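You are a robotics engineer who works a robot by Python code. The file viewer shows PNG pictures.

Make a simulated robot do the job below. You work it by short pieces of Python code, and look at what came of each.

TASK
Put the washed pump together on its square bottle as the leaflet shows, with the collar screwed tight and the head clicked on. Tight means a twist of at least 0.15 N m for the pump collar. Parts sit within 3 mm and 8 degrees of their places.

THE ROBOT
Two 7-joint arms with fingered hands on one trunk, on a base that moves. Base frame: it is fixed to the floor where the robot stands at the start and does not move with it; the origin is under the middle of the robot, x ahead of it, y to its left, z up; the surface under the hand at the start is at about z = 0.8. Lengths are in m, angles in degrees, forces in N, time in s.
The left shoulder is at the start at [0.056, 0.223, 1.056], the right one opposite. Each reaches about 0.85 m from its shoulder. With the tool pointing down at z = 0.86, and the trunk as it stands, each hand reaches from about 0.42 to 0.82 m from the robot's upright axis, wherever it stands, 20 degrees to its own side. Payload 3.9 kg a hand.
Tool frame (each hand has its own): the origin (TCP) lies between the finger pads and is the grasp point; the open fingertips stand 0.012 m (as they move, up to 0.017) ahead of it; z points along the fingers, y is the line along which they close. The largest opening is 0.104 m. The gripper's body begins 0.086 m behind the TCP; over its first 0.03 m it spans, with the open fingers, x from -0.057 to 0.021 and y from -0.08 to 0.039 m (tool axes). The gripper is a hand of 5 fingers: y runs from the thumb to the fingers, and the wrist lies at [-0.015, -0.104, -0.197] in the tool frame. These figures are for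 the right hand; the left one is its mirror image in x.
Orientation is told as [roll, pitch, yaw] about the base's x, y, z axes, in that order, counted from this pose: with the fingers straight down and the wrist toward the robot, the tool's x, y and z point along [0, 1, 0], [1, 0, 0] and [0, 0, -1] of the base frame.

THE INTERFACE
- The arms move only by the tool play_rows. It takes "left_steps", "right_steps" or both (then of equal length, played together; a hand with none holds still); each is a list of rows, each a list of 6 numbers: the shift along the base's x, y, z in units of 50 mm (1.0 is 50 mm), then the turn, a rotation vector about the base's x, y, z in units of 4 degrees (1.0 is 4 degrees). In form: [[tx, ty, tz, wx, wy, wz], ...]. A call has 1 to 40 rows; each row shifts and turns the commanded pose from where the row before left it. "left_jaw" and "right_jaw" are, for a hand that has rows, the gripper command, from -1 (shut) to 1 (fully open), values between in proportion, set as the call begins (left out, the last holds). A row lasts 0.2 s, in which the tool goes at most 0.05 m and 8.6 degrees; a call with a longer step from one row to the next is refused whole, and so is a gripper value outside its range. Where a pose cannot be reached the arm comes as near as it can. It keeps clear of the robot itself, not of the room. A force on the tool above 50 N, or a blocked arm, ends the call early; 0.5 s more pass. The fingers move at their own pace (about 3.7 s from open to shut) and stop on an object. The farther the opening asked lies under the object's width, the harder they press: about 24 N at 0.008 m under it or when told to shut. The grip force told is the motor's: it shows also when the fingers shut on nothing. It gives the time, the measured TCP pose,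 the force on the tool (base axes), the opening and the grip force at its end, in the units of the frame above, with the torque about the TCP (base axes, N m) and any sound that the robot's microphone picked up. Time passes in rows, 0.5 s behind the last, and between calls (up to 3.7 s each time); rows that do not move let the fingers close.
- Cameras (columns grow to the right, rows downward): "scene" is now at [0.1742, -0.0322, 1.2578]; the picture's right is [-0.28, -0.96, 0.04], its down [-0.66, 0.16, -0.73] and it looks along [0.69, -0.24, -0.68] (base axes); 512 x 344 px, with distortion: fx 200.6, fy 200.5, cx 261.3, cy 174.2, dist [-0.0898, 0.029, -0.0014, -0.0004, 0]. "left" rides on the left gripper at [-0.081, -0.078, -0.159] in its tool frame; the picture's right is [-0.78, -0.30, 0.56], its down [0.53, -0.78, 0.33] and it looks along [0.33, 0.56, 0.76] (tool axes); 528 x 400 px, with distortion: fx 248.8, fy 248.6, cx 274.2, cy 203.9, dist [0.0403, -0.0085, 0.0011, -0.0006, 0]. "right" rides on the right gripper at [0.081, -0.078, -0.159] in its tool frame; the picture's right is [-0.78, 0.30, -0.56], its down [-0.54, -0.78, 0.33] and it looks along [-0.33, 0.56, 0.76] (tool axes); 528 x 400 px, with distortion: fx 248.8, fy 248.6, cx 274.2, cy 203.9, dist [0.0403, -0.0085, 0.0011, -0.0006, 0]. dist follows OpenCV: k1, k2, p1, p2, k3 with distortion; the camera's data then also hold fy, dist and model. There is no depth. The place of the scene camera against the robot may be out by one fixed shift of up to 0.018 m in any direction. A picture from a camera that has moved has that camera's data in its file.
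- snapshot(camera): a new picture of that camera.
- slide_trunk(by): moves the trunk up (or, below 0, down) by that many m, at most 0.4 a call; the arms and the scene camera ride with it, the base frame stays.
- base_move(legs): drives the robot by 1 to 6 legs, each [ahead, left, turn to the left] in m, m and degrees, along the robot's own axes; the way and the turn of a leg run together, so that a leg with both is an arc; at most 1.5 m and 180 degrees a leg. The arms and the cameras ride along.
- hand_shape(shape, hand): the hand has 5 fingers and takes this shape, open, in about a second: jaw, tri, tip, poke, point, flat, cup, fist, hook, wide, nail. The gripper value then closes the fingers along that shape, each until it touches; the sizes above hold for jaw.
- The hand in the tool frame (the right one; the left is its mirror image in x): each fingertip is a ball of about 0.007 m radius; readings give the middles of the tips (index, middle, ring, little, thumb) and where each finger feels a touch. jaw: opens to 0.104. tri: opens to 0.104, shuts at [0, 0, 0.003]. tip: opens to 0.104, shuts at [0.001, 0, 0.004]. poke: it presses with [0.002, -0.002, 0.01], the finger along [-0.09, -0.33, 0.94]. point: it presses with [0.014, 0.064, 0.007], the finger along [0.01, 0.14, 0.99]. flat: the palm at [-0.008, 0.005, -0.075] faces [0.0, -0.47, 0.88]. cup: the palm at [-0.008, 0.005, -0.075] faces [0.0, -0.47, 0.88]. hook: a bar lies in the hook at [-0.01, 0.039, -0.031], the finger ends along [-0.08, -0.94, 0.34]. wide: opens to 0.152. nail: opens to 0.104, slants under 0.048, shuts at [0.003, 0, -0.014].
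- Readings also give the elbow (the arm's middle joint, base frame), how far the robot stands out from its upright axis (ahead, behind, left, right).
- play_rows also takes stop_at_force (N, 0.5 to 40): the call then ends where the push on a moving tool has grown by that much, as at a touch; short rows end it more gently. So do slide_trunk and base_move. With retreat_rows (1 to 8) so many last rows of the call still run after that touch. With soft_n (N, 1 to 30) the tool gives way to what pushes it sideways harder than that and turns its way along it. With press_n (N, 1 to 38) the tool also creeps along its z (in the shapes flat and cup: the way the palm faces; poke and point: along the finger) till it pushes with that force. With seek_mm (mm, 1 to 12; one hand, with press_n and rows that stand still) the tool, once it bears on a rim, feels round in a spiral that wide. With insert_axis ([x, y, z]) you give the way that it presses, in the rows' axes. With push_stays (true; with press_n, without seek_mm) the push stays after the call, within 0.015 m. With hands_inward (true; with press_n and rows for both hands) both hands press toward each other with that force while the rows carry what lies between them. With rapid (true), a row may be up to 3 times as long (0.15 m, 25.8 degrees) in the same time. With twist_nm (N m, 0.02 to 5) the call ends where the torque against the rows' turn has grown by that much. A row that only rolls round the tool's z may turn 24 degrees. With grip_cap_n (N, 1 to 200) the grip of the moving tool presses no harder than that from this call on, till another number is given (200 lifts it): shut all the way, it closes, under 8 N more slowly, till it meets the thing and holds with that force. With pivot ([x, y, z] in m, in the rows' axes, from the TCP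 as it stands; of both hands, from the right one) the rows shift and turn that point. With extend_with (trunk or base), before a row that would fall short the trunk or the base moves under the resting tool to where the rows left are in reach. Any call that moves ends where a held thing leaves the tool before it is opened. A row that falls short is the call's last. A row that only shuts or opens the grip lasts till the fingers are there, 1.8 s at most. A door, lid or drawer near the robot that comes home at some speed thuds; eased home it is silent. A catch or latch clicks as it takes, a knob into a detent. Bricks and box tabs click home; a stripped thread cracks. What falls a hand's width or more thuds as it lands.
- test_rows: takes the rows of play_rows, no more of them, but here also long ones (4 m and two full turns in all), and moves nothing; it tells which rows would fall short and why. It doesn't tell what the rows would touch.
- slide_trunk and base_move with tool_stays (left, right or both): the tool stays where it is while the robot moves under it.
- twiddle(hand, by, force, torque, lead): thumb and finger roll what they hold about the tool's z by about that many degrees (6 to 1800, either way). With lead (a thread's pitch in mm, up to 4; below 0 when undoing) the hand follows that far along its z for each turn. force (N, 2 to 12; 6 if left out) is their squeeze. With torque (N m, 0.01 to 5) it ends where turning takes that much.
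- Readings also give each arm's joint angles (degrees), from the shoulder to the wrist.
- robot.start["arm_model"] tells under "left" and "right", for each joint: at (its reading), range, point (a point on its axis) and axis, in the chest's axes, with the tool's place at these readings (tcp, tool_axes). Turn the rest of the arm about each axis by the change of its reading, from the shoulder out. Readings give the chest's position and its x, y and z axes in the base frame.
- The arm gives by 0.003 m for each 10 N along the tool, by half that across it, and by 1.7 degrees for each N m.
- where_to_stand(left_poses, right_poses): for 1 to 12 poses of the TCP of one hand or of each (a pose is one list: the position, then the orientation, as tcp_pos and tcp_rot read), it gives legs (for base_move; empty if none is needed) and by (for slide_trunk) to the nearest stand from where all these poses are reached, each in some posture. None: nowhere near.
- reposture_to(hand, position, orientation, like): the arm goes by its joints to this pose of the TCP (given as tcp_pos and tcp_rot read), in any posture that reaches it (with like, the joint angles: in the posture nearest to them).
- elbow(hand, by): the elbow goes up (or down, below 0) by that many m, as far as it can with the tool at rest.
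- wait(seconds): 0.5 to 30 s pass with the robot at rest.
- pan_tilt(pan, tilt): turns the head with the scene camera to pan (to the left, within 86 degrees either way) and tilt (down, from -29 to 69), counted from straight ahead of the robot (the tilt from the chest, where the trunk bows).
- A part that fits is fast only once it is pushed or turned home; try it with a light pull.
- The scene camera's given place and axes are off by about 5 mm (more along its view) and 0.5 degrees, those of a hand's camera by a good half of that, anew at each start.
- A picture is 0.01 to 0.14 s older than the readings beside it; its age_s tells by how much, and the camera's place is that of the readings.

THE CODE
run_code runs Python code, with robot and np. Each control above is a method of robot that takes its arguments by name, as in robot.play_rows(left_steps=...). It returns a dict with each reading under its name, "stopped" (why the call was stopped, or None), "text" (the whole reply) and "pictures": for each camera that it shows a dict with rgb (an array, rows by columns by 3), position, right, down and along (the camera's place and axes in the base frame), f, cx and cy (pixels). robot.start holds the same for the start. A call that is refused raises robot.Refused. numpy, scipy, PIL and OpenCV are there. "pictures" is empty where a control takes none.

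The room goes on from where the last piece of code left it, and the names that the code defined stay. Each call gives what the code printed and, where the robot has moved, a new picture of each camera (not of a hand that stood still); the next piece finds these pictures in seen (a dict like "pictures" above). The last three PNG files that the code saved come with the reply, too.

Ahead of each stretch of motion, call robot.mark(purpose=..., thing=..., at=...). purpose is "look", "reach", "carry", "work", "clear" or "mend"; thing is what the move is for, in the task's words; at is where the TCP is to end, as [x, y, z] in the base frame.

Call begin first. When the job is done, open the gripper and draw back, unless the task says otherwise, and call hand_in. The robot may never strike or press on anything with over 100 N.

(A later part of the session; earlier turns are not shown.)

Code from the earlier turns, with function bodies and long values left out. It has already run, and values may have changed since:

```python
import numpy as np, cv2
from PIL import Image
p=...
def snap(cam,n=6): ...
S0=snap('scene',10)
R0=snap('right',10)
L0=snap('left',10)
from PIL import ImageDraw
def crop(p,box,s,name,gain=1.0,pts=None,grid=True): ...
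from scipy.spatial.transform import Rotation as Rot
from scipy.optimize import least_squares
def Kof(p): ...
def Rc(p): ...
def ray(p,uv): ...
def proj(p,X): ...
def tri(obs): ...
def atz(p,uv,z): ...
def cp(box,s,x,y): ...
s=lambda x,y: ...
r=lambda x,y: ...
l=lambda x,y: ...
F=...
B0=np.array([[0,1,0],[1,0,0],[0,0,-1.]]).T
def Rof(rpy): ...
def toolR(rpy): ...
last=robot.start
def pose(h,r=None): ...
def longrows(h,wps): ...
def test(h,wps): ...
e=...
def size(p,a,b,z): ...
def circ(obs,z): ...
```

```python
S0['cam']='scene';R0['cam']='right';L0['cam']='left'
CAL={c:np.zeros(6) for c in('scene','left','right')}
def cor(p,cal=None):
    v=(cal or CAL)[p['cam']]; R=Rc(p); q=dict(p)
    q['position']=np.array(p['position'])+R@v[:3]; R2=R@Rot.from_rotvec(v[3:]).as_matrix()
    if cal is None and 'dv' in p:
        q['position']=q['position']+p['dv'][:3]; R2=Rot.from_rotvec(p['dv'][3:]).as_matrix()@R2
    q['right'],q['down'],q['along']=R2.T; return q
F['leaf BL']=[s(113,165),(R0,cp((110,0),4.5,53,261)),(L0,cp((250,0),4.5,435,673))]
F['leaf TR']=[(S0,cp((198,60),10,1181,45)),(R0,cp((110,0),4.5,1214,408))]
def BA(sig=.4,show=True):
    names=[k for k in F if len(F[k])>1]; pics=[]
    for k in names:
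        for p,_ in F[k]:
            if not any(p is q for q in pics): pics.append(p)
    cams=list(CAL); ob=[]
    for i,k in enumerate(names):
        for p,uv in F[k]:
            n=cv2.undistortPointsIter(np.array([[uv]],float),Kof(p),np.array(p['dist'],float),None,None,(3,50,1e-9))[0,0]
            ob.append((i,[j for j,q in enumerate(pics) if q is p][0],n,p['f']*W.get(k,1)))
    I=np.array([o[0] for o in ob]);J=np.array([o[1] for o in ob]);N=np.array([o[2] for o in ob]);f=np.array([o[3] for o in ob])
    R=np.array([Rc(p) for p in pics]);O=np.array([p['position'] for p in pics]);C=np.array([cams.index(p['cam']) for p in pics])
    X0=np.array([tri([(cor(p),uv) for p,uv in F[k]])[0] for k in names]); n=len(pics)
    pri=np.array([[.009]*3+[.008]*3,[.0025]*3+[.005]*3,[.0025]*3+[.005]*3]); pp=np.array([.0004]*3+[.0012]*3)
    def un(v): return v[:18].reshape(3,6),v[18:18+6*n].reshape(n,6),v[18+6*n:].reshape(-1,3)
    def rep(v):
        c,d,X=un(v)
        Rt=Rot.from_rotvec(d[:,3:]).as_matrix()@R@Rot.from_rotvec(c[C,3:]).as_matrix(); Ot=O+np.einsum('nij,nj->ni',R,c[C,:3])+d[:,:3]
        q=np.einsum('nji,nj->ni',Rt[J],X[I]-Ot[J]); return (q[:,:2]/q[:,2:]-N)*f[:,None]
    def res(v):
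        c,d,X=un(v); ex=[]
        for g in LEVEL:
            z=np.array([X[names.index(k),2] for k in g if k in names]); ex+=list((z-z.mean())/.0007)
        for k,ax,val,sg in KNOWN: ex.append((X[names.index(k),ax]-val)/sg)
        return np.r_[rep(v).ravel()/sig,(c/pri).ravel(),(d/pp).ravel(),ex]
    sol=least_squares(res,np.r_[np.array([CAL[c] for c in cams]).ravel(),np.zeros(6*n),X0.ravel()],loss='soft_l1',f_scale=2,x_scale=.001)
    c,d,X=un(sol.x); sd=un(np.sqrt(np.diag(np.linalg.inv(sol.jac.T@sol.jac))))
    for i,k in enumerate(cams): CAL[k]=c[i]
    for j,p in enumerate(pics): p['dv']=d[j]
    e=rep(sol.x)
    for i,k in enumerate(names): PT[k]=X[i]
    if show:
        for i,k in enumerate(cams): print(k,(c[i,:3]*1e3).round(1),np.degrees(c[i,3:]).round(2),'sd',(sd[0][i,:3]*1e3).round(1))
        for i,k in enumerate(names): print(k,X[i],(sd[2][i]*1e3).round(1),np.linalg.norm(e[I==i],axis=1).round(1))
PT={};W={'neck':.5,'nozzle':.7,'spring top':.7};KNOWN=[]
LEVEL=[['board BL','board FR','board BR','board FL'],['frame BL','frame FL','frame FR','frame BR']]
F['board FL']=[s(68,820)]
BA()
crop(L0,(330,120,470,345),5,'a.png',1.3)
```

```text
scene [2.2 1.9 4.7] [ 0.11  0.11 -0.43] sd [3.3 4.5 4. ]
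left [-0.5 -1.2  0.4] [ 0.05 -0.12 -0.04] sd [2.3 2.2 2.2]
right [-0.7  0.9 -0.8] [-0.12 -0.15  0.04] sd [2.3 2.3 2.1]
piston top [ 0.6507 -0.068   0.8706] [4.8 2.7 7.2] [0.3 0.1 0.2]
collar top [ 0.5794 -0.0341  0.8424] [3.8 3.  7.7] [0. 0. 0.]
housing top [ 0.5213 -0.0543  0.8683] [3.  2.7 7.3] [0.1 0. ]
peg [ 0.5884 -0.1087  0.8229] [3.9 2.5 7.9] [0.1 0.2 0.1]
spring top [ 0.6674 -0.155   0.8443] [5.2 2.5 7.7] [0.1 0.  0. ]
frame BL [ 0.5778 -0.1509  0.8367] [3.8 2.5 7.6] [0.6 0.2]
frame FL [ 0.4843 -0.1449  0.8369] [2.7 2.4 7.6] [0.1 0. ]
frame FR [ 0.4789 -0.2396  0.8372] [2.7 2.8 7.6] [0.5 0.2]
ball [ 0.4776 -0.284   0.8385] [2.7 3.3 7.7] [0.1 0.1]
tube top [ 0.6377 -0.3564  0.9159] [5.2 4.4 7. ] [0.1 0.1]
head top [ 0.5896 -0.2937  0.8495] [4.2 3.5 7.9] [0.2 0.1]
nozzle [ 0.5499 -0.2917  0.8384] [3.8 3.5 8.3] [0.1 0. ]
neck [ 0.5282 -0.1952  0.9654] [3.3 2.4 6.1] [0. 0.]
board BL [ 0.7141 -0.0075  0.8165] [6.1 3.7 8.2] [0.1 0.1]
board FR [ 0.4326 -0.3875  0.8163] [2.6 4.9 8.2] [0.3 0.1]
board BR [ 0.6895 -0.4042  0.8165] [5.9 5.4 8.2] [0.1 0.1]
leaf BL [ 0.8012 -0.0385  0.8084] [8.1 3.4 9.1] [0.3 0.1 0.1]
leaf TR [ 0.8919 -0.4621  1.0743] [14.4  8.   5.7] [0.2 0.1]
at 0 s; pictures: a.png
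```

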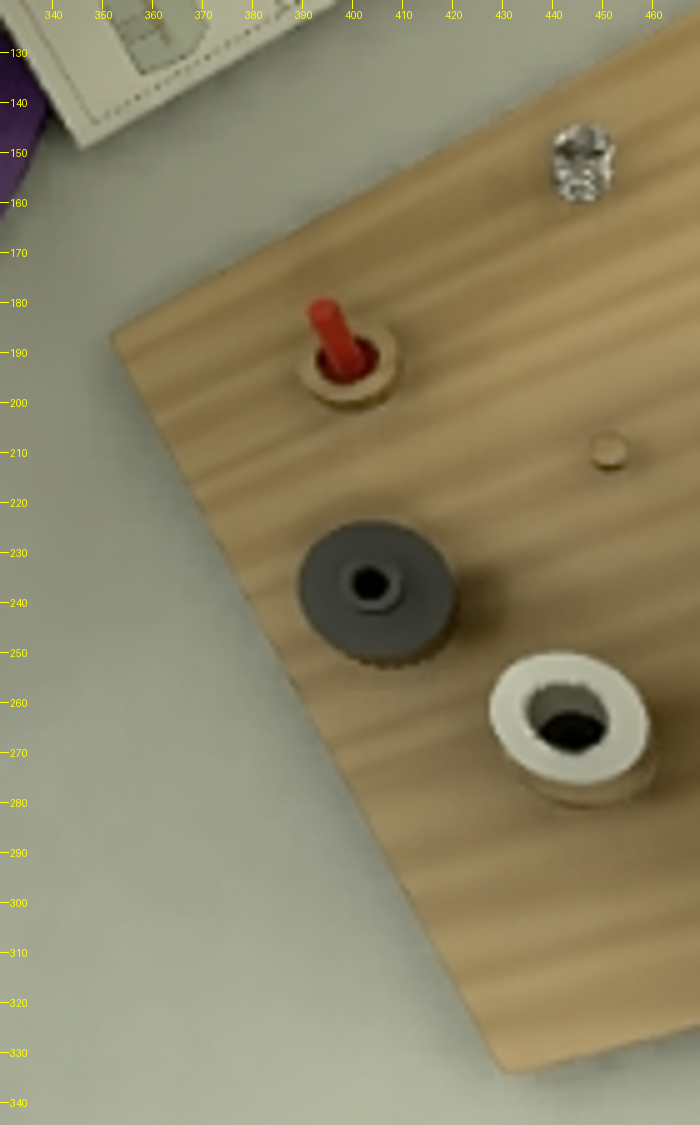

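```python
F['board BL'].append((L0,cp((330,120),5,108,335)));F['board FL'].append((L0,cp((330,120),5,508,1075)))
BA(show=False)
CMD={h:[pose(h)[0].copy(),np.zeros(3)] for h in('left','right')}
def plan(h,wps,v=.03,w=7.,n=None,blend=.02,dry=False):
    p0,e0=CMD[h]; Pts=[np.r_[p0,e0]]
    for q in wps:
        e=q[1] if len(q)==2 else Pts[-1][3:]; Pts.append(np.r_[q[0] if len(q)==2 else q,e])
    Pts=np.array(Pts,float); D=[Pts[0]]
    for i in range(1,len(Pts)-1):
        a,b,c=Pts[i-1],Pts[i],Pts[i+1]
        fa=min(.45,blend/max(np.linalg.norm((a-b)[:3]),1e-6));fc=min(.45,blend/max(np.linalg.norm((c-b)[:3]),1e-6))
        A=b+(a-b)*fa;C=b+(c-b)*fc
        for t in np.linspace(0,1,9): D.append((1-t)**2*A+2*t*(1-t)*b+t*t*C)
    D.append(Pts[-1]);D=np.array(D);dd=np.diff(D,axis=0)
    L=np.r_[0,np.cumsum(np.maximum(np.linalg.norm(dd[:,:3],axis=1)/v,np.linalg.norm(dd[:,3:],axis=1)/w)+1e-9)]
    m=int(np.ceil(L[-1]+(2 if L[-1]>2 else 1 if L[-1]>.5 else 0)))
    if dry: return m
    n=n or m
    k=np.arange(n); sp=np.minimum(1,np.minimum(k+1,n-k)/3); u=np.r_[0,np.cumsum(sp)]/sp.sum()*L[-1]
    Q=np.array([np.interp(u,L,D[:,j]) for j in range(6)]).T
    rows=[[float(x) for x in np.r_[(b[:3]-a[:3])/.05,(Rof(b[3:])*Rof(a[3:]).inv()).as_rotvec(degrees=True)/4]] for a,b in zip(Q[:-1],Q[1:])]
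    return rows,Q[-1]
def jaw(w): return float(np.clip(2*w/.104-1,-1,1))
def rep(r,hs=('left','right'),tips=True):
    print('t',r['t'],'stopped',r['stopped'])
    for h in hs:
        print(h,r[h+'_tcp_pos'],r[h+'_tcp_rot'],'cmd',CMD[h][0],'F',r[h+'_wrist_force'],'M',r[h+'_moment'],'open',r[h+'_opening'],'grip',r[h+'_grasp_force'],'q',r[h+'_joint angles'])
        if tips: print('  tips',r[h+'_fingertips'])
    for k in r:
        if k not in robot.start: print('  +',k,r[k])
    ex=[x for x in r['text'].split('\n') if x.split(':')[0] not in r]
    if ex: print('  text:',ex)
def go(left=None,right=None,lw=None,rw=None,v=.03,w=7.,hold=0,blend=.02,**kw):
    global last
    H={h:x for h,x in(('left',left),('right',right)) if x is not None}
    n=max(plan(h,x,v,w,blend=blend,dry=True) if len(x) else 0 for h,x in H.items()); a={};end={}
    for h,x in H.items():
        if len(x): rows,end[h]=plan(h,x,v,w,n,blend)
        else: rows,end[h]=[[0.]*6]*n,np.r_[CMD[h][0],CMD[h][1]]
        a[h+'_steps']=rows+[[0.]*6]*hold
    if lw is not None:a['left_jaw']=jaw(lw)
    if rw is not None:a['right_jaw']=jaw(rw)
    last=robot.play_rows(**a,**kw)
    for h in H:
        if last['stopped'] or 'press_n' in kw or 'soft_n' in kw:
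            p,e=pose(h); CMD[h]=[p,end[h][3:] if np.abs(e-end[h][3:]).max()<.6 else e]
        else: CMD[h]=[end[h][:3],end[h][3:]]
    rep(last,H); return last
print(PT['housing top'],PT['tube top'])
robot.mark(purpose='reach',thing='pump housing',at=[.521,-.054,.87])
last=robot.hand_shape(shape='tri',hand='left'); rep(last,['left'])
go(left=[([.521,-.054,.925],[0,0,-40])],lw=.052);
```

```text
[ 0.5214 -0.0543  0.8687] [ 0.6375 -0.3564  0.9163]
t 0.9 stopped None
left [0.5419, 0.0457, 1.0945] [0.1, 0.1, 0.0] cmd [0.5415 0.0457 1.0945] F [0.3, 0.2, -0.2] M [-0.02, -0.01, 0.05] open 0.1021 grip 0.1 q [104.6, 14.0, -51.6, 89.7, 55.6, -115.3, 57.1]
  tips [[-0.0088, 0.0583, 0.0024], [0.0091, 0.059, 0.0043], [0.0246, -0.0084, -0.0503], [0.0365, -0.0098, -0.055], [0.0, -0.0588, 0.0019]]
t 4.0 stopped None
left [0.5188, -0.0517, 0.9256] [-0.1, 0.2, -40.0] cmd [ 0.521 -0.054  0.925] F [-0.1, -0.1, -0.8] M [0.02, -0.03, -0.02] open 0.052 grip 0.0 q [89.6, 16.5, -65.6, 98.3, 61.3, -82.6, 35.5]
  tips [[-0.0082, 0.033, 0.0042], [0.0077, 0.0327, 0.0039], [0.0253, -0.0073, -0.0558], [0.0362, -0.008, -0.0619], [-0.0003, -0.0342, 0.003]]
  + left joints allow a turn about the tool's z of [120.0, -130.0]
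at 4 s; pictures: scene, left
```

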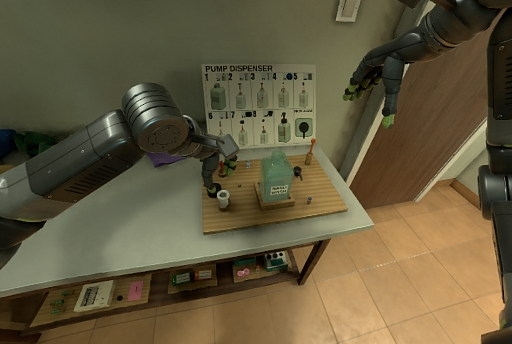

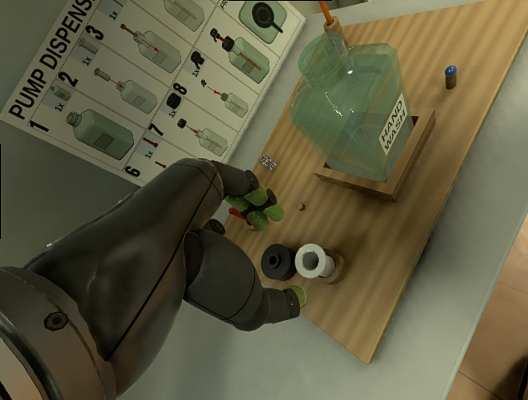

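```python
def snap(cam,n=8):
    global rd
    ims=[]
    for i in range(n):
        rd=robot.snapshot(camera=cam); p=rd['pictures'][cam]; ims.append(p['rgb'].astype(float))
    p=dict(p); p['rgb']=np.clip(np.mean(ims,0),0,255).round().astype(np.uint8); p['cam']=cam; p['rd']={k:v for k,v in last.items() if k!='pictures'}; return p
L1=snap('left');S1=snap('scene');R1=snap('right')
print(rd['text']); print(last['text'])
print(L1['position'],last['pictures']['left']['position'],S1['position'],R1['position'])
p,e=pose('left'); print(toolR(e).T@(L1['position']-p))
crop(L1,(215,140,395,320),7,'a.png',1.4)
crop(L1,(280,0,480,210),6,'b.png',1.4)
crop(S1,(185,140,265,240),11,'c.png',1.4)
```

```text
taken
t: 4.0
left_tcp_pos: [0.5188, -0.0517, 0.9256]
left_tcp_rot: [-0.1, 0.2, -40.0]
left_wrist_force: [-0.1, -0.1, -0.8]
left_moment: [0.02, -0.03, -0.02]
left_opening: 0.052
left_grasp_force: 0.0
left_shape: tri
left_fingertips: [[-0.0082, 0.033, 0.0042], [0.0077, 0.0327, 0.0039], [0.0253, -0.0073, -0.0558], [0.0362, -0.008, -0.0619], [-0.0003, -0.0342, 0.003]]
left_joint angles: [89.6, 16.5, -65.6, 98.3, 61.3, -82.6, 35.5]
left_elbow: [0.3696, 0.2997, 1.0095]
right_tcp_pos: [0.4695, -0.3399, 1.1021]
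right_tcp_rot: [0.2, 0.1, -0.1]
right_wrist_force: [-1.1, 0.0, 0.0]
right_moment: [0.0, -0.05, 0.0]
right_opening: 0.1037
right_grasp_force: 0.0
right_shape: jaw
right_fingertips: [[0.0059, 0.0583, 0.0033], [-0.0117, 0.0591, 0.0033], [-0.0284, 0.0586, 0.0006], [-0.0434, 0.0575, -0.0192], [0.0002, -0.0589, 0.002]]
right_joint angles: [94.3, 56.6, -31.7, 105.6, 73.2, -115.3, 33.8]
right_elbow: [0.2469, -0.4919, 1.0568]
left joints allow a turn about the tool's z of: [120.0, -130.0]
trunk travel left (down, up): [-0.18, 0.212]
robot x, y, heading: [-0.006, 0.003, -0.1]
stands out: [0.581, 0.422, 0.365, 0.572]
chest position: [0.0185, -0.0021, 1.0626]
chest axes: [[0.9869, 0.0002, -0.1613], [0.0, 1.0, 0.0015], [0.1613, -0.0015, 0.9869]]
head pan, tilt: [-16.6, 33.9]
Traceback (most recent call last):
  File "code7", line 10, in <module>
    print(L1['position'],last['pictures']['left']['position'],S1['position'],R1['position'])
                         ~~~~~~~~~~~~~~~~^^^^^^^^
KeyError: 'left'
at 4 s; pictures: none, as the robot has not moved
```

```python
print(last['pictures'].keys(),rd.keys())
print(L1['position'],S1['position'],R1['position'])
p,e=pose('left'); print(toolR(e).T@(L1['position']-p), toolR(e).T@Rc(L1))
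p,e=pose('left',robot.start); print(toolR(e).T@(L0['position']-p), toolR(e).T@Rc(L0))
crop(L1,(215,140,395,320),7,'a.png',1.4)
crop(L1,(280,0,480,210),6,'b.png',1.4)
crop(S1,(185,140,265,240),11,'c.png',1.4)
```

```text
dict_keys([]) dict_keys(['stopped', 'text', 'taken', 'pictures'])
[ 0.4083 -0.0647  1.0863] [ 0.1741 -0.0323  1.2579] [ 0.3908 -0.2597  1.2613]
[-0.0813 -0.0769 -0.1603] [[-0.776   0.5355  0.3332]
 [-0.2968 -0.7763  0.5562]
 [ 0.5565  0.3327  0.7613]]
[-0.0815 -0.079  -0.1583] [[-0.7762  0.535   0.3336]
 [-0.2957 -0.7763  0.5567]
 [ 0.5568  0.3335  0.7608]]
at 4 s; pictures: a.png, b.png, c.png
```

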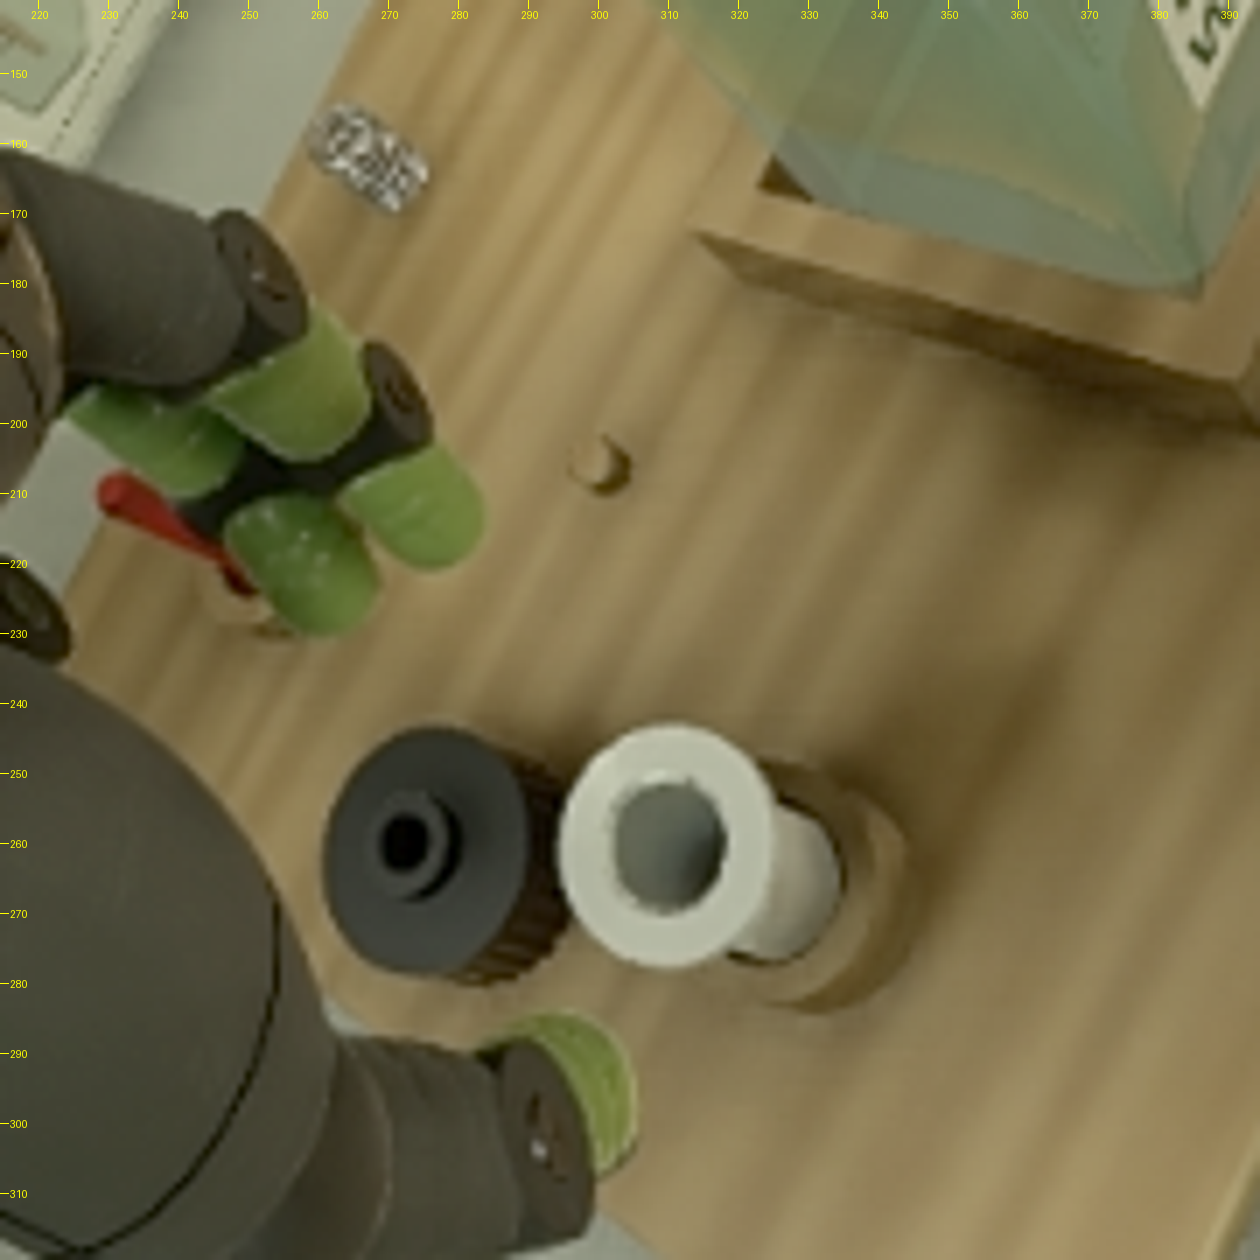

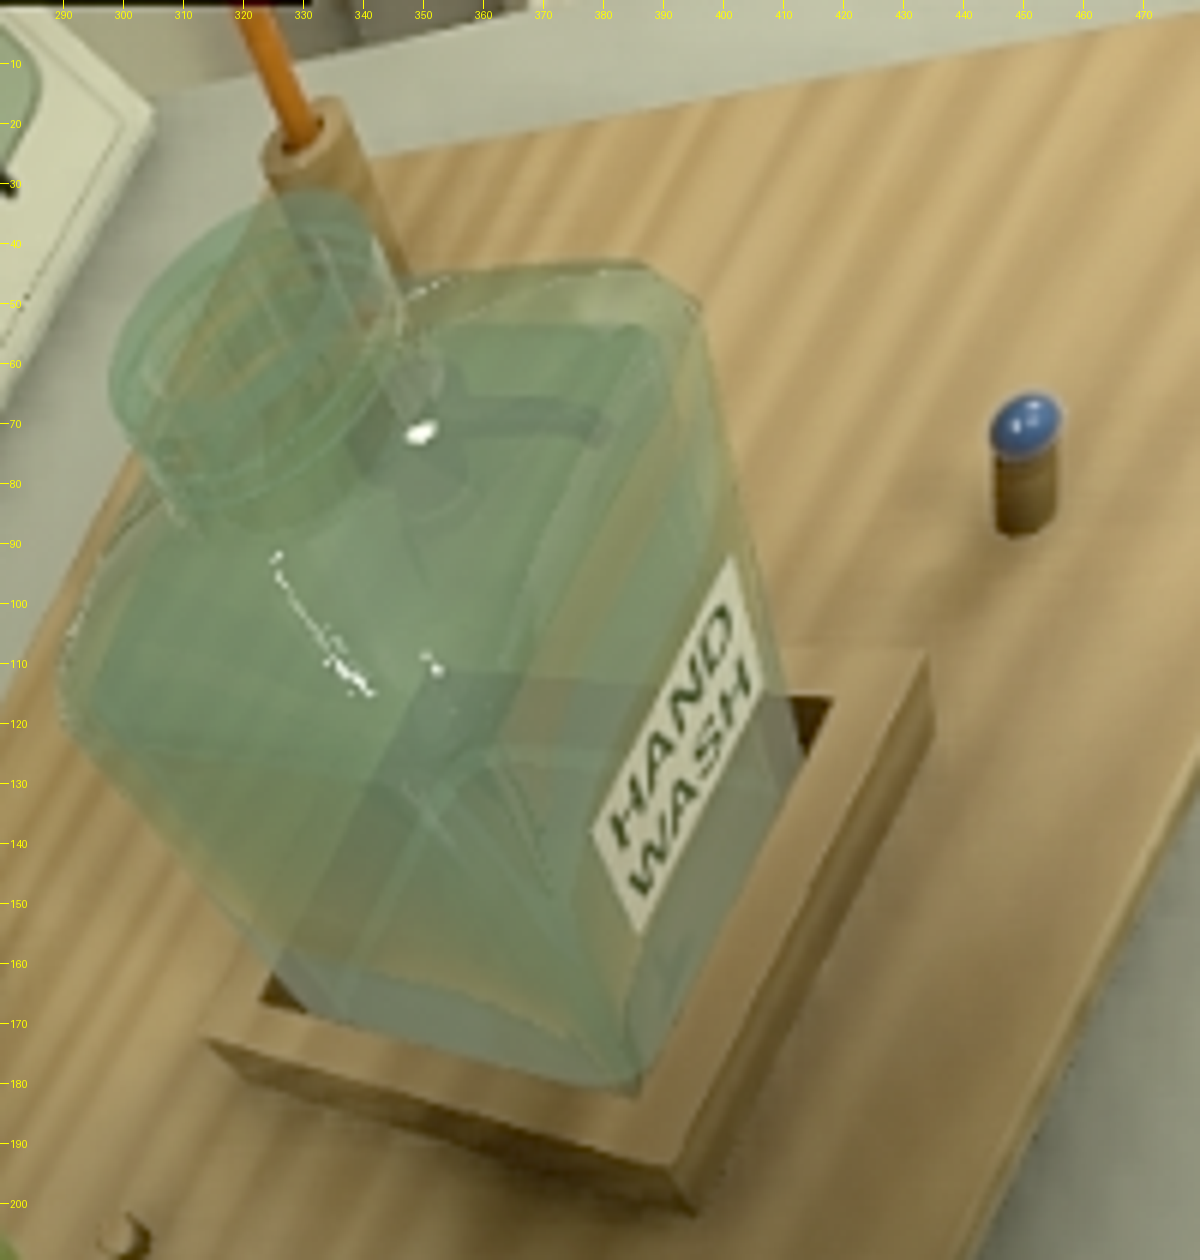

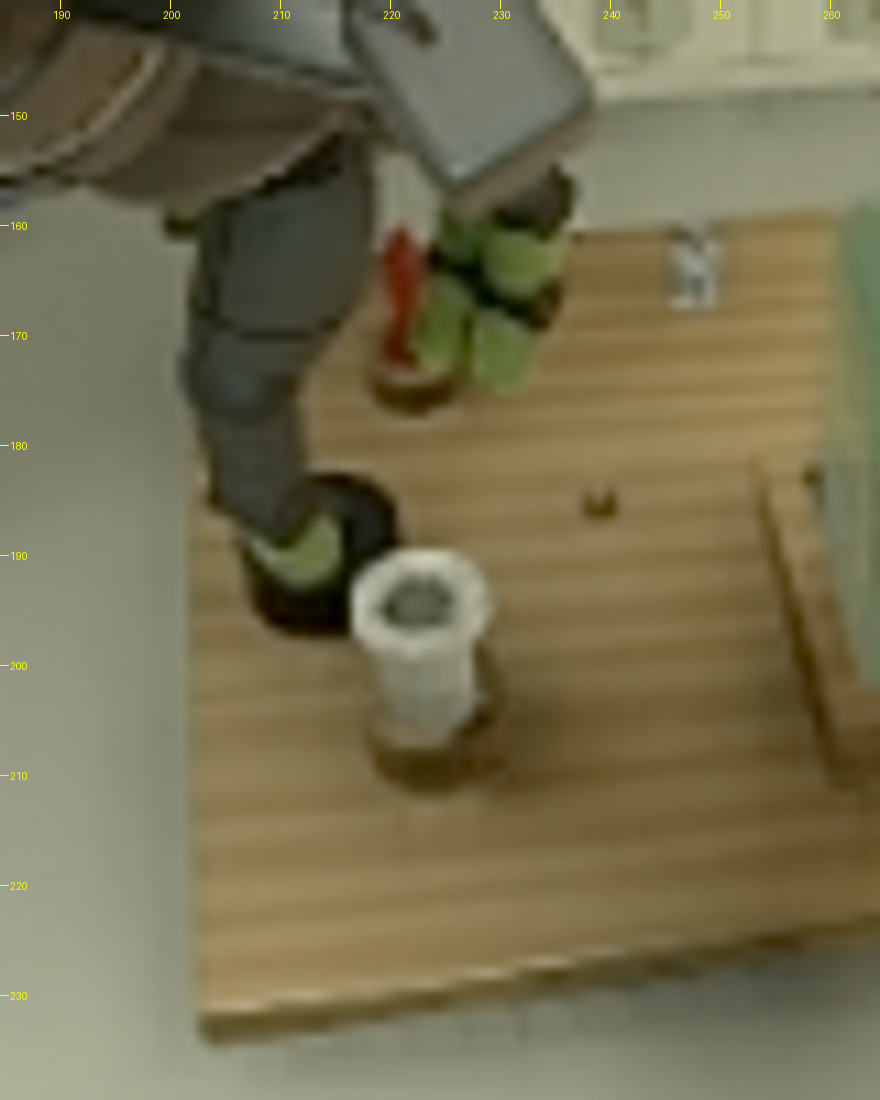

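```python
a=lambda x,y:(L1,cp((215,140),7,x,y)); b=lambda x,y:(L1,cp((280,0),6,x,y))
def add(k,*o): F.setdefault(k,[]).extend(o)
add('housing top',a(667,846));add('collar top',a(405,843));add('piston top',a(117,493));add('peg',a(592,461));add('spring top',a(342,137))
add('frame BL',a(692,231));add('frame FL',b(668,1165));add('frame FR',b(930,649));add('ball',b(1026,426));add('neck',b(232,314))
add('in BL',a(757,187),l(939,474));add('in FR',b(834,697),r(535,797));add('in FL',b(640,1098),r(293,662))
add('lab TL',b(589,830),r(341,629),s(604,450));add('lab BL',b(639,936),r(345,667),s(603,521));add('lab TR',b(731,555),r(497,711),s(748,438));add('lab BR',b(765,686),r(491,746),s(738,505))
BA()
def tipsW(h,r=None):
    r=r or last;p,e=pose(h,r); return p+np.array(r[h+'_fingertips'])@toolR(e).T
MNT={'left':np.array([-.081,-.078,-.159]),'right':np.array([.081,-.078,-.159])}
RM={h:toolR(pose(h,robot.start)[1]).T@Rc(p) for h,p in(('left',L0),('right',R0))}
RM['left']=Rc(dict(right=[-.7761,-.2963,.5567],down=[.5352,-.7763,.3331],along=[.3334,.5564,.7611]));RM['right']=Rc(dict(right=[-.7761,.2963,-.5567],down=[-.5352,-.7763,.3331],along=[-.3334,.5564,.7611]))
def tool(p):
    R=Rc(p)@RM[p['cam']].T; return p['position']-R@MNT[p['cam']],R
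def ring(c,d,n=24,ax=None):
    t=np.linspace(0,2*np.pi,n,endpoint=False); ax=np.array([0,0,1.]) if ax is None else np.array(ax)/np.linalg.norm(ax)
    u=np.cross(ax,[1,0.01,0]);u/=np.linalg.norm(u);v=np.cross(ax,u)
    return np.array(c)+d/2*(np.outer(np.cos(t),u)+np.outer(np.sin(t),v))
def sph(p,c,d): return ring(c,d,24,np.array(c)-p['position'])
o,R=tool(L1);T=o+np.array(last['left_fingertips'])[[0,1,4]]@R.T
print(o)
crop(L1,(215,140,395,320),7,'a.png',1.4,pts=proj(cor(L1),np.vstack([sph(L1,t,.014) for t in T]+[ring(PT['housing top'],.034)])))
crop(S1,(185,140,265,240),11,'c.png',1.4,pts=proj(cor(S1),np.vstack([sph(S1,t,.014) for t in T]+[ring(PT['housing top'],.034)])))
crop(R1,(0,40,120,180),8,'b.png',1.4,pts=proj(cor(R1),np.vstack([sph(R1,t,.014) for t in T]+[ring(PT['housing top'],.034)])))
```

```text
scene [ 3.1 -0.1  4.9] [-0.01  0.08 -0.34] sd [2.5 2.8 2.3]
left [ 1.3 -1.   0. ] [ 0.04 -0.29 -0.19] sd [1.6 1.6 1.8]
right [-0.4  0.4 -1.3] [-0.26 -0.19  0.16] sd [2.1 1.8 1.8]
piston top [ 0.6503 -0.0685  0.8714] [2.3 1.6 3.1] [0.4 0.2 0.2 0.2]
collar top [ 0.5788 -0.0348  0.8445] [1.9 1.5 3.3] [0.1 0.1 0.  0.1]
housing top [ 0.521  -0.0549  0.87  ] [1.7 1.4 3.3] [0.  0.1 0.1]
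peg [ 0.588  -0.1091  0.8251] [2.  1.7 3.4] [0.3 0.1 0.1 0.3]
spring top [ 0.6681 -0.1552  0.8423] [2.6 2.  3.6] [0.4 0.4 0.4 0.6]
frame BL [ 0.577  -0.1504  0.8415] [1.9 1.8 3.2] [1.3 0.1 0.2]
frame FL [ 0.4838 -0.1453  0.8414] [1.5 1.7 3.1] [0.7 0.3 0.4]
frame FR [ 0.4769 -0.2397  0.8421] [1.6 2.2 3.1] [0.5 0.4 0.3]
ball [ 0.4769 -0.2836  0.8397] [1.6 2.4 3.2] [0.2 0.1 0.1]
tube top [ 0.6367 -0.3564  0.9167] [3.4 3.1 3.9] [0.1 0. ]
head top [ 0.5886 -0.2935  0.8508] [2.7 2.6 4.1] [0.3 0.1]
nozzle [ 0.5489 -0.2914  0.84  ] [2.6 2.6 4.7] [0.1 0.1]
neck [ 0.5275 -0.1954  0.9678] [1.8 1.9 2.5] [0.1 0.1 0.1]
board BL [ 0.7136 -0.0081  0.8178] [2.7 1.9 3.6] [0.1 0.1 0.1]
board FR [ 0.4317 -0.3867  0.8178] [1.9 3.3 3.6] [0.2 0.1]
board BR [ 0.6878 -0.4039  0.8178] [3.4 3.6 3.6] [0.1 0. ]
leaf BL [ 0.8016 -0.0388  0.8083] [3.7 2.1 4.2] [0.3 0.1 0. ]
leaf TR [ 0.8933 -0.4639  1.0733] [11.1  6.   4.3] [0.1 0.1]
board FL [0.4563 0.0077 0.8178] [1.5 1.4 3.6] [0.2 0.1]
in BL [ 0.5663 -0.1591  0.8449] [2.1 2.  3.7] [0. 0.]
in FR [ 0.4875 -0.2305  0.8426] [1.6 2.1 3.2] [0. 0.]
in FL [ 0.4924 -0.1556  0.8416] [1.5 1.7 3.2] [0.2 0.3]
lab TL [ 0.4925 -0.1713  0.8986] [1.5 1.7 2.8] [0.1 0.8 1.1]
lab BL [ 0.4921 -0.1715  0.8679] [1.5 1.8 3. ] [0.3 0.7 0.2]
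lab TR [ 0.4892 -0.2139  0.8995] [1.6 1.9 2.8] [0.4 1.  0.5]
lab BR [ 0.4889 -0.2144  0.8689] [1.6 2.  3. ] [0.1 0.2 0.7]
[ 0.5195 -0.0526  0.9268]
at 4 s; pictures: a.png, c.png, b.png
```

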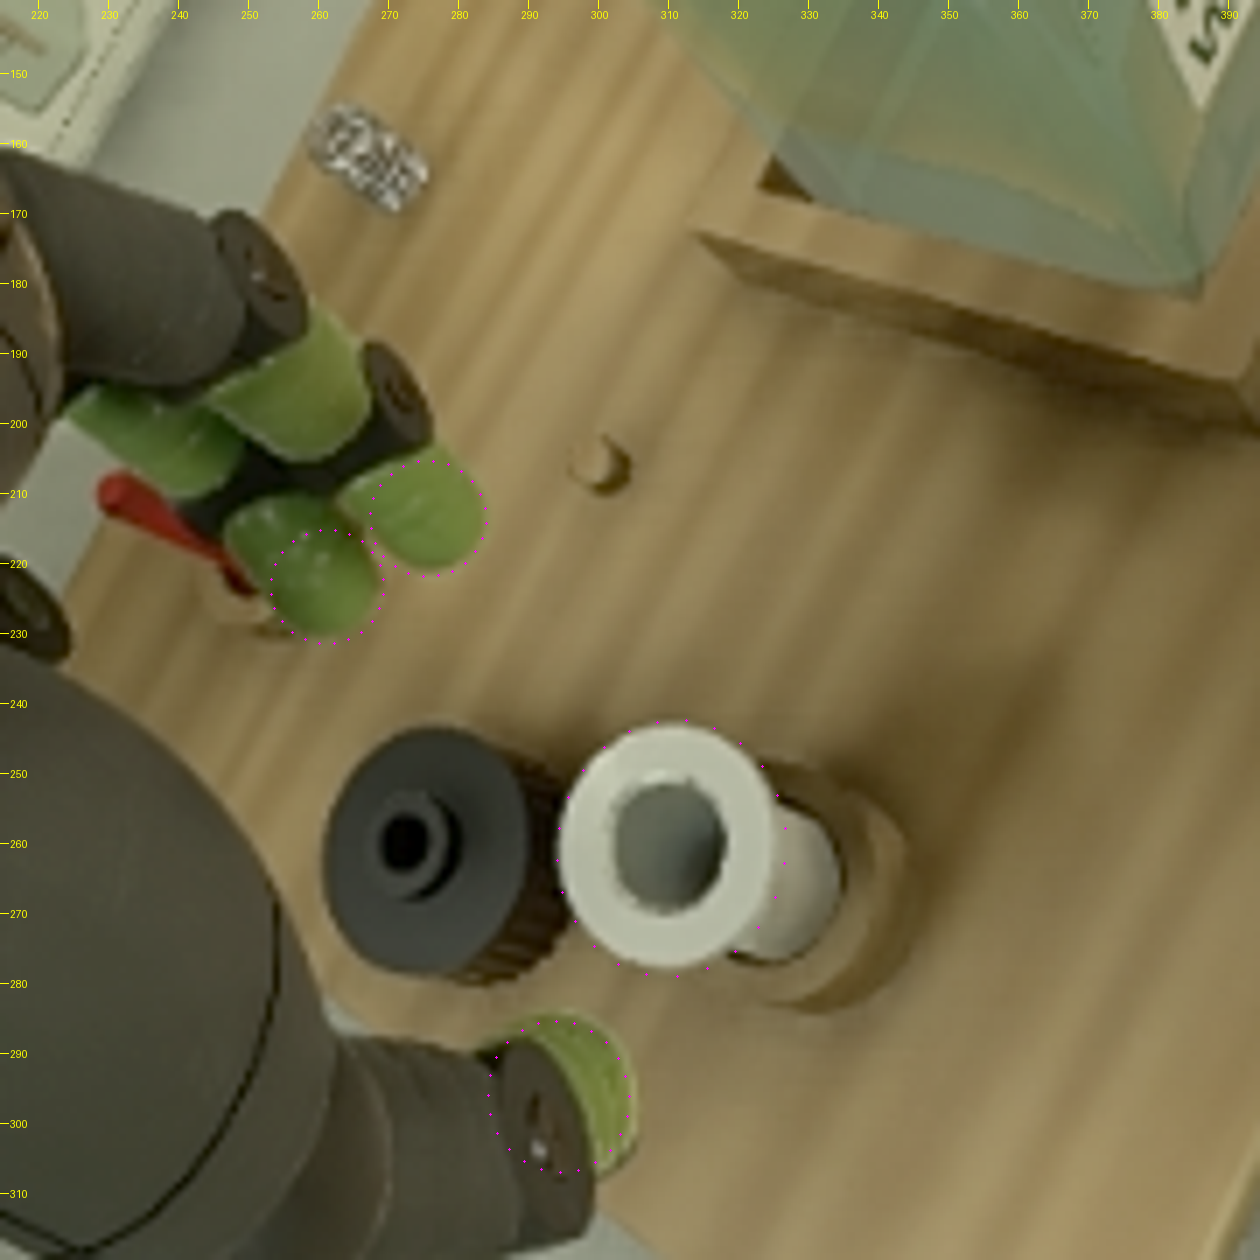

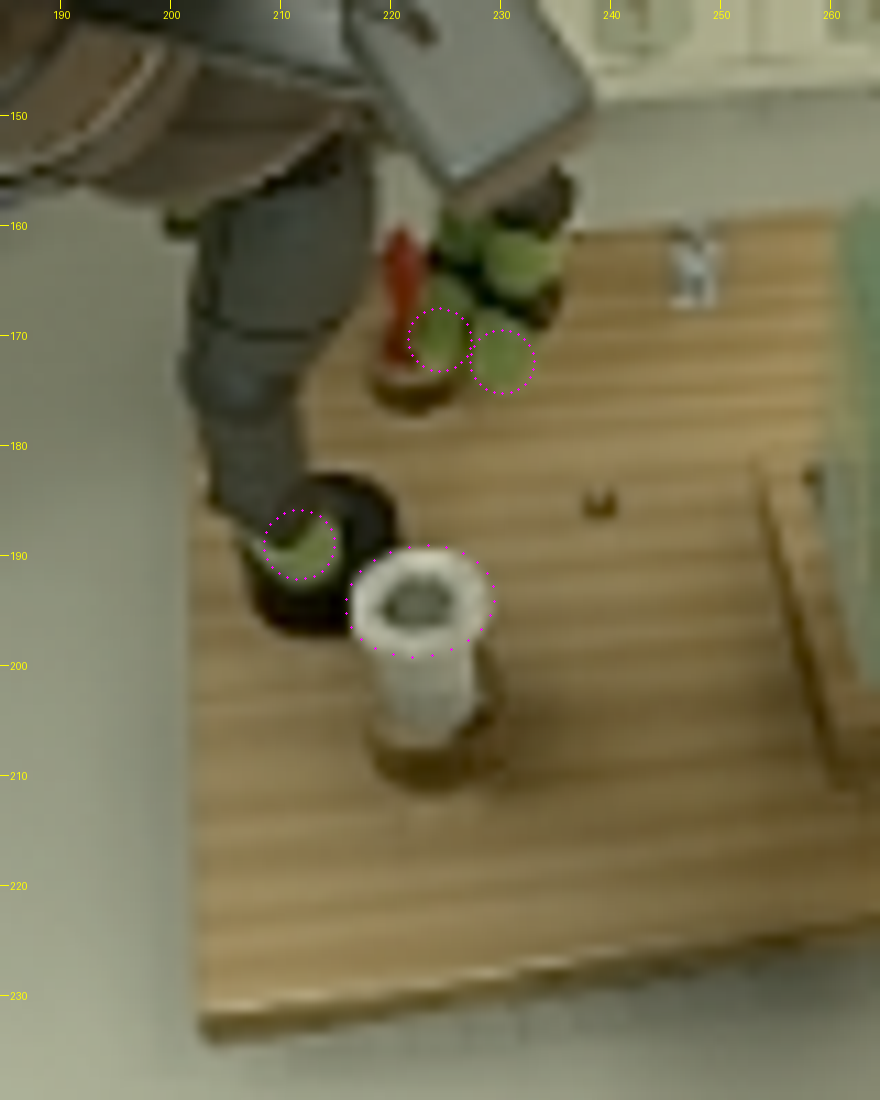

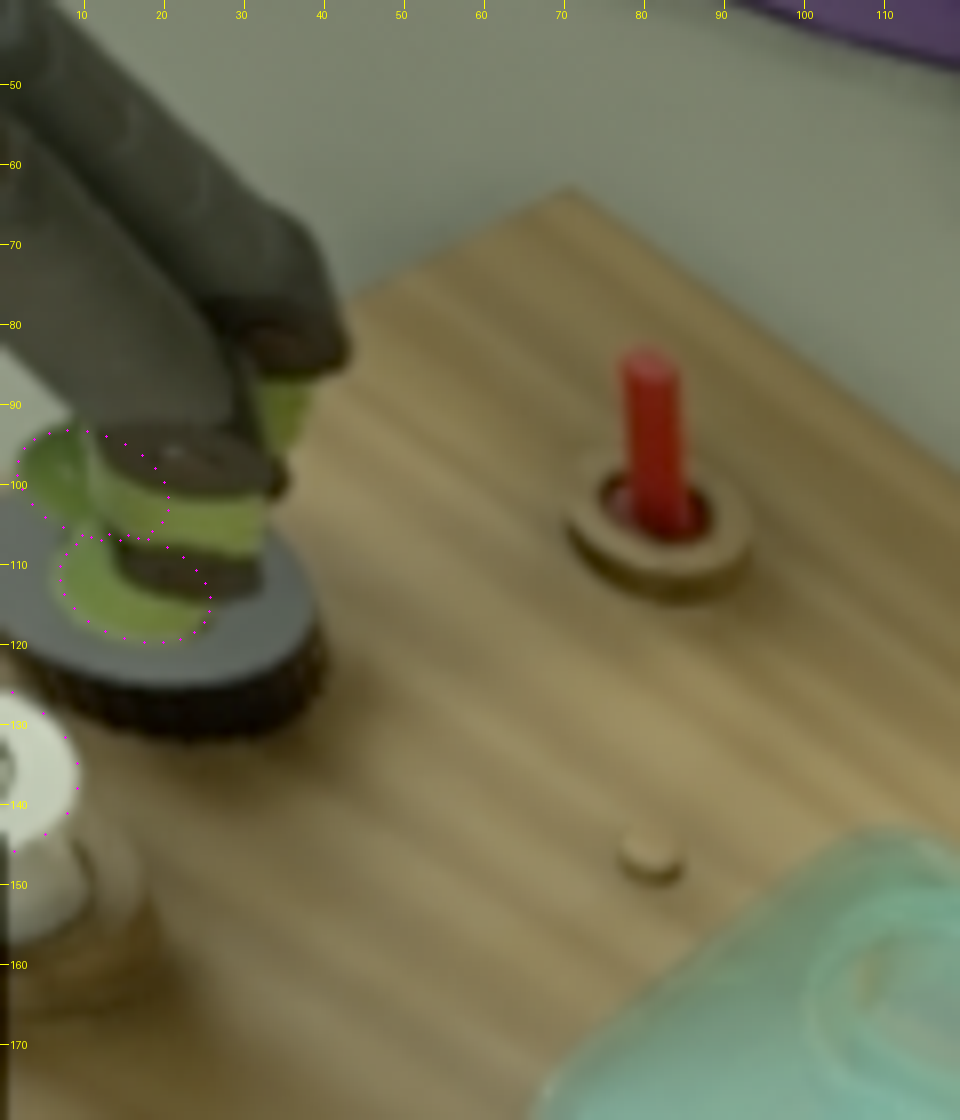

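```python
CMD['left'][0]=np.array([.5193,-.0523,.9263])
go(left=[[.521,-.055,.8718]],v=.02);
L2=snap('left');S2=snap('scene');R2=snap('right')
o,R=tool(L2);T=o+np.array(last['left_fingertips'])[[0,1,4]]@R.T
print(o,T)
crop(L2,(215,140,395,320),7,'a.png',1.4,pts=proj(cor(L2),np.vstack([sph(L2,t,.014) for t in T]+[ring(PT['housing top'],.033)])))
crop(S2,(185,160,265,240),11,'c.png',1.4,pts=proj(cor(S2),np.vstack([sph(S2,t,.014) for t in T]+[ring(PT['housing top'],.033)])))
```

```text
t 5.4 stopped None
left [0.5222, -0.0547, 0.8716] [-0.1, 0.2, -40.0] cmd [ 0.521  -0.055   0.8718] F [-0.4, 0.0, 0.6] M [-0.01, 0.01, 0.03] open 0.052 grip 0.0 q [84.0, 17.1, -68.6, 98.7, 56.0, -78.2, 35.6]
  tips [[-0.0082, 0.033, 0.0042], [0.0077, 0.0327, 0.0039], [0.0253, -0.0073, -0.0558], [0.0362, -0.008, -0.0619], [-0.0003, -0.0342, 0.003]]
  + left joints allow a turn about the tool's z of [120.0, -140.0]
[ 0.5211 -0.0552  0.8713] [[ 0.5411 -0.0827  0.8669]
 [ 0.5511 -0.0703  0.8672]
 [ 0.4947 -0.0335  0.8684]]
at 5 s; pictures: scene, left, a.png, c.png
```

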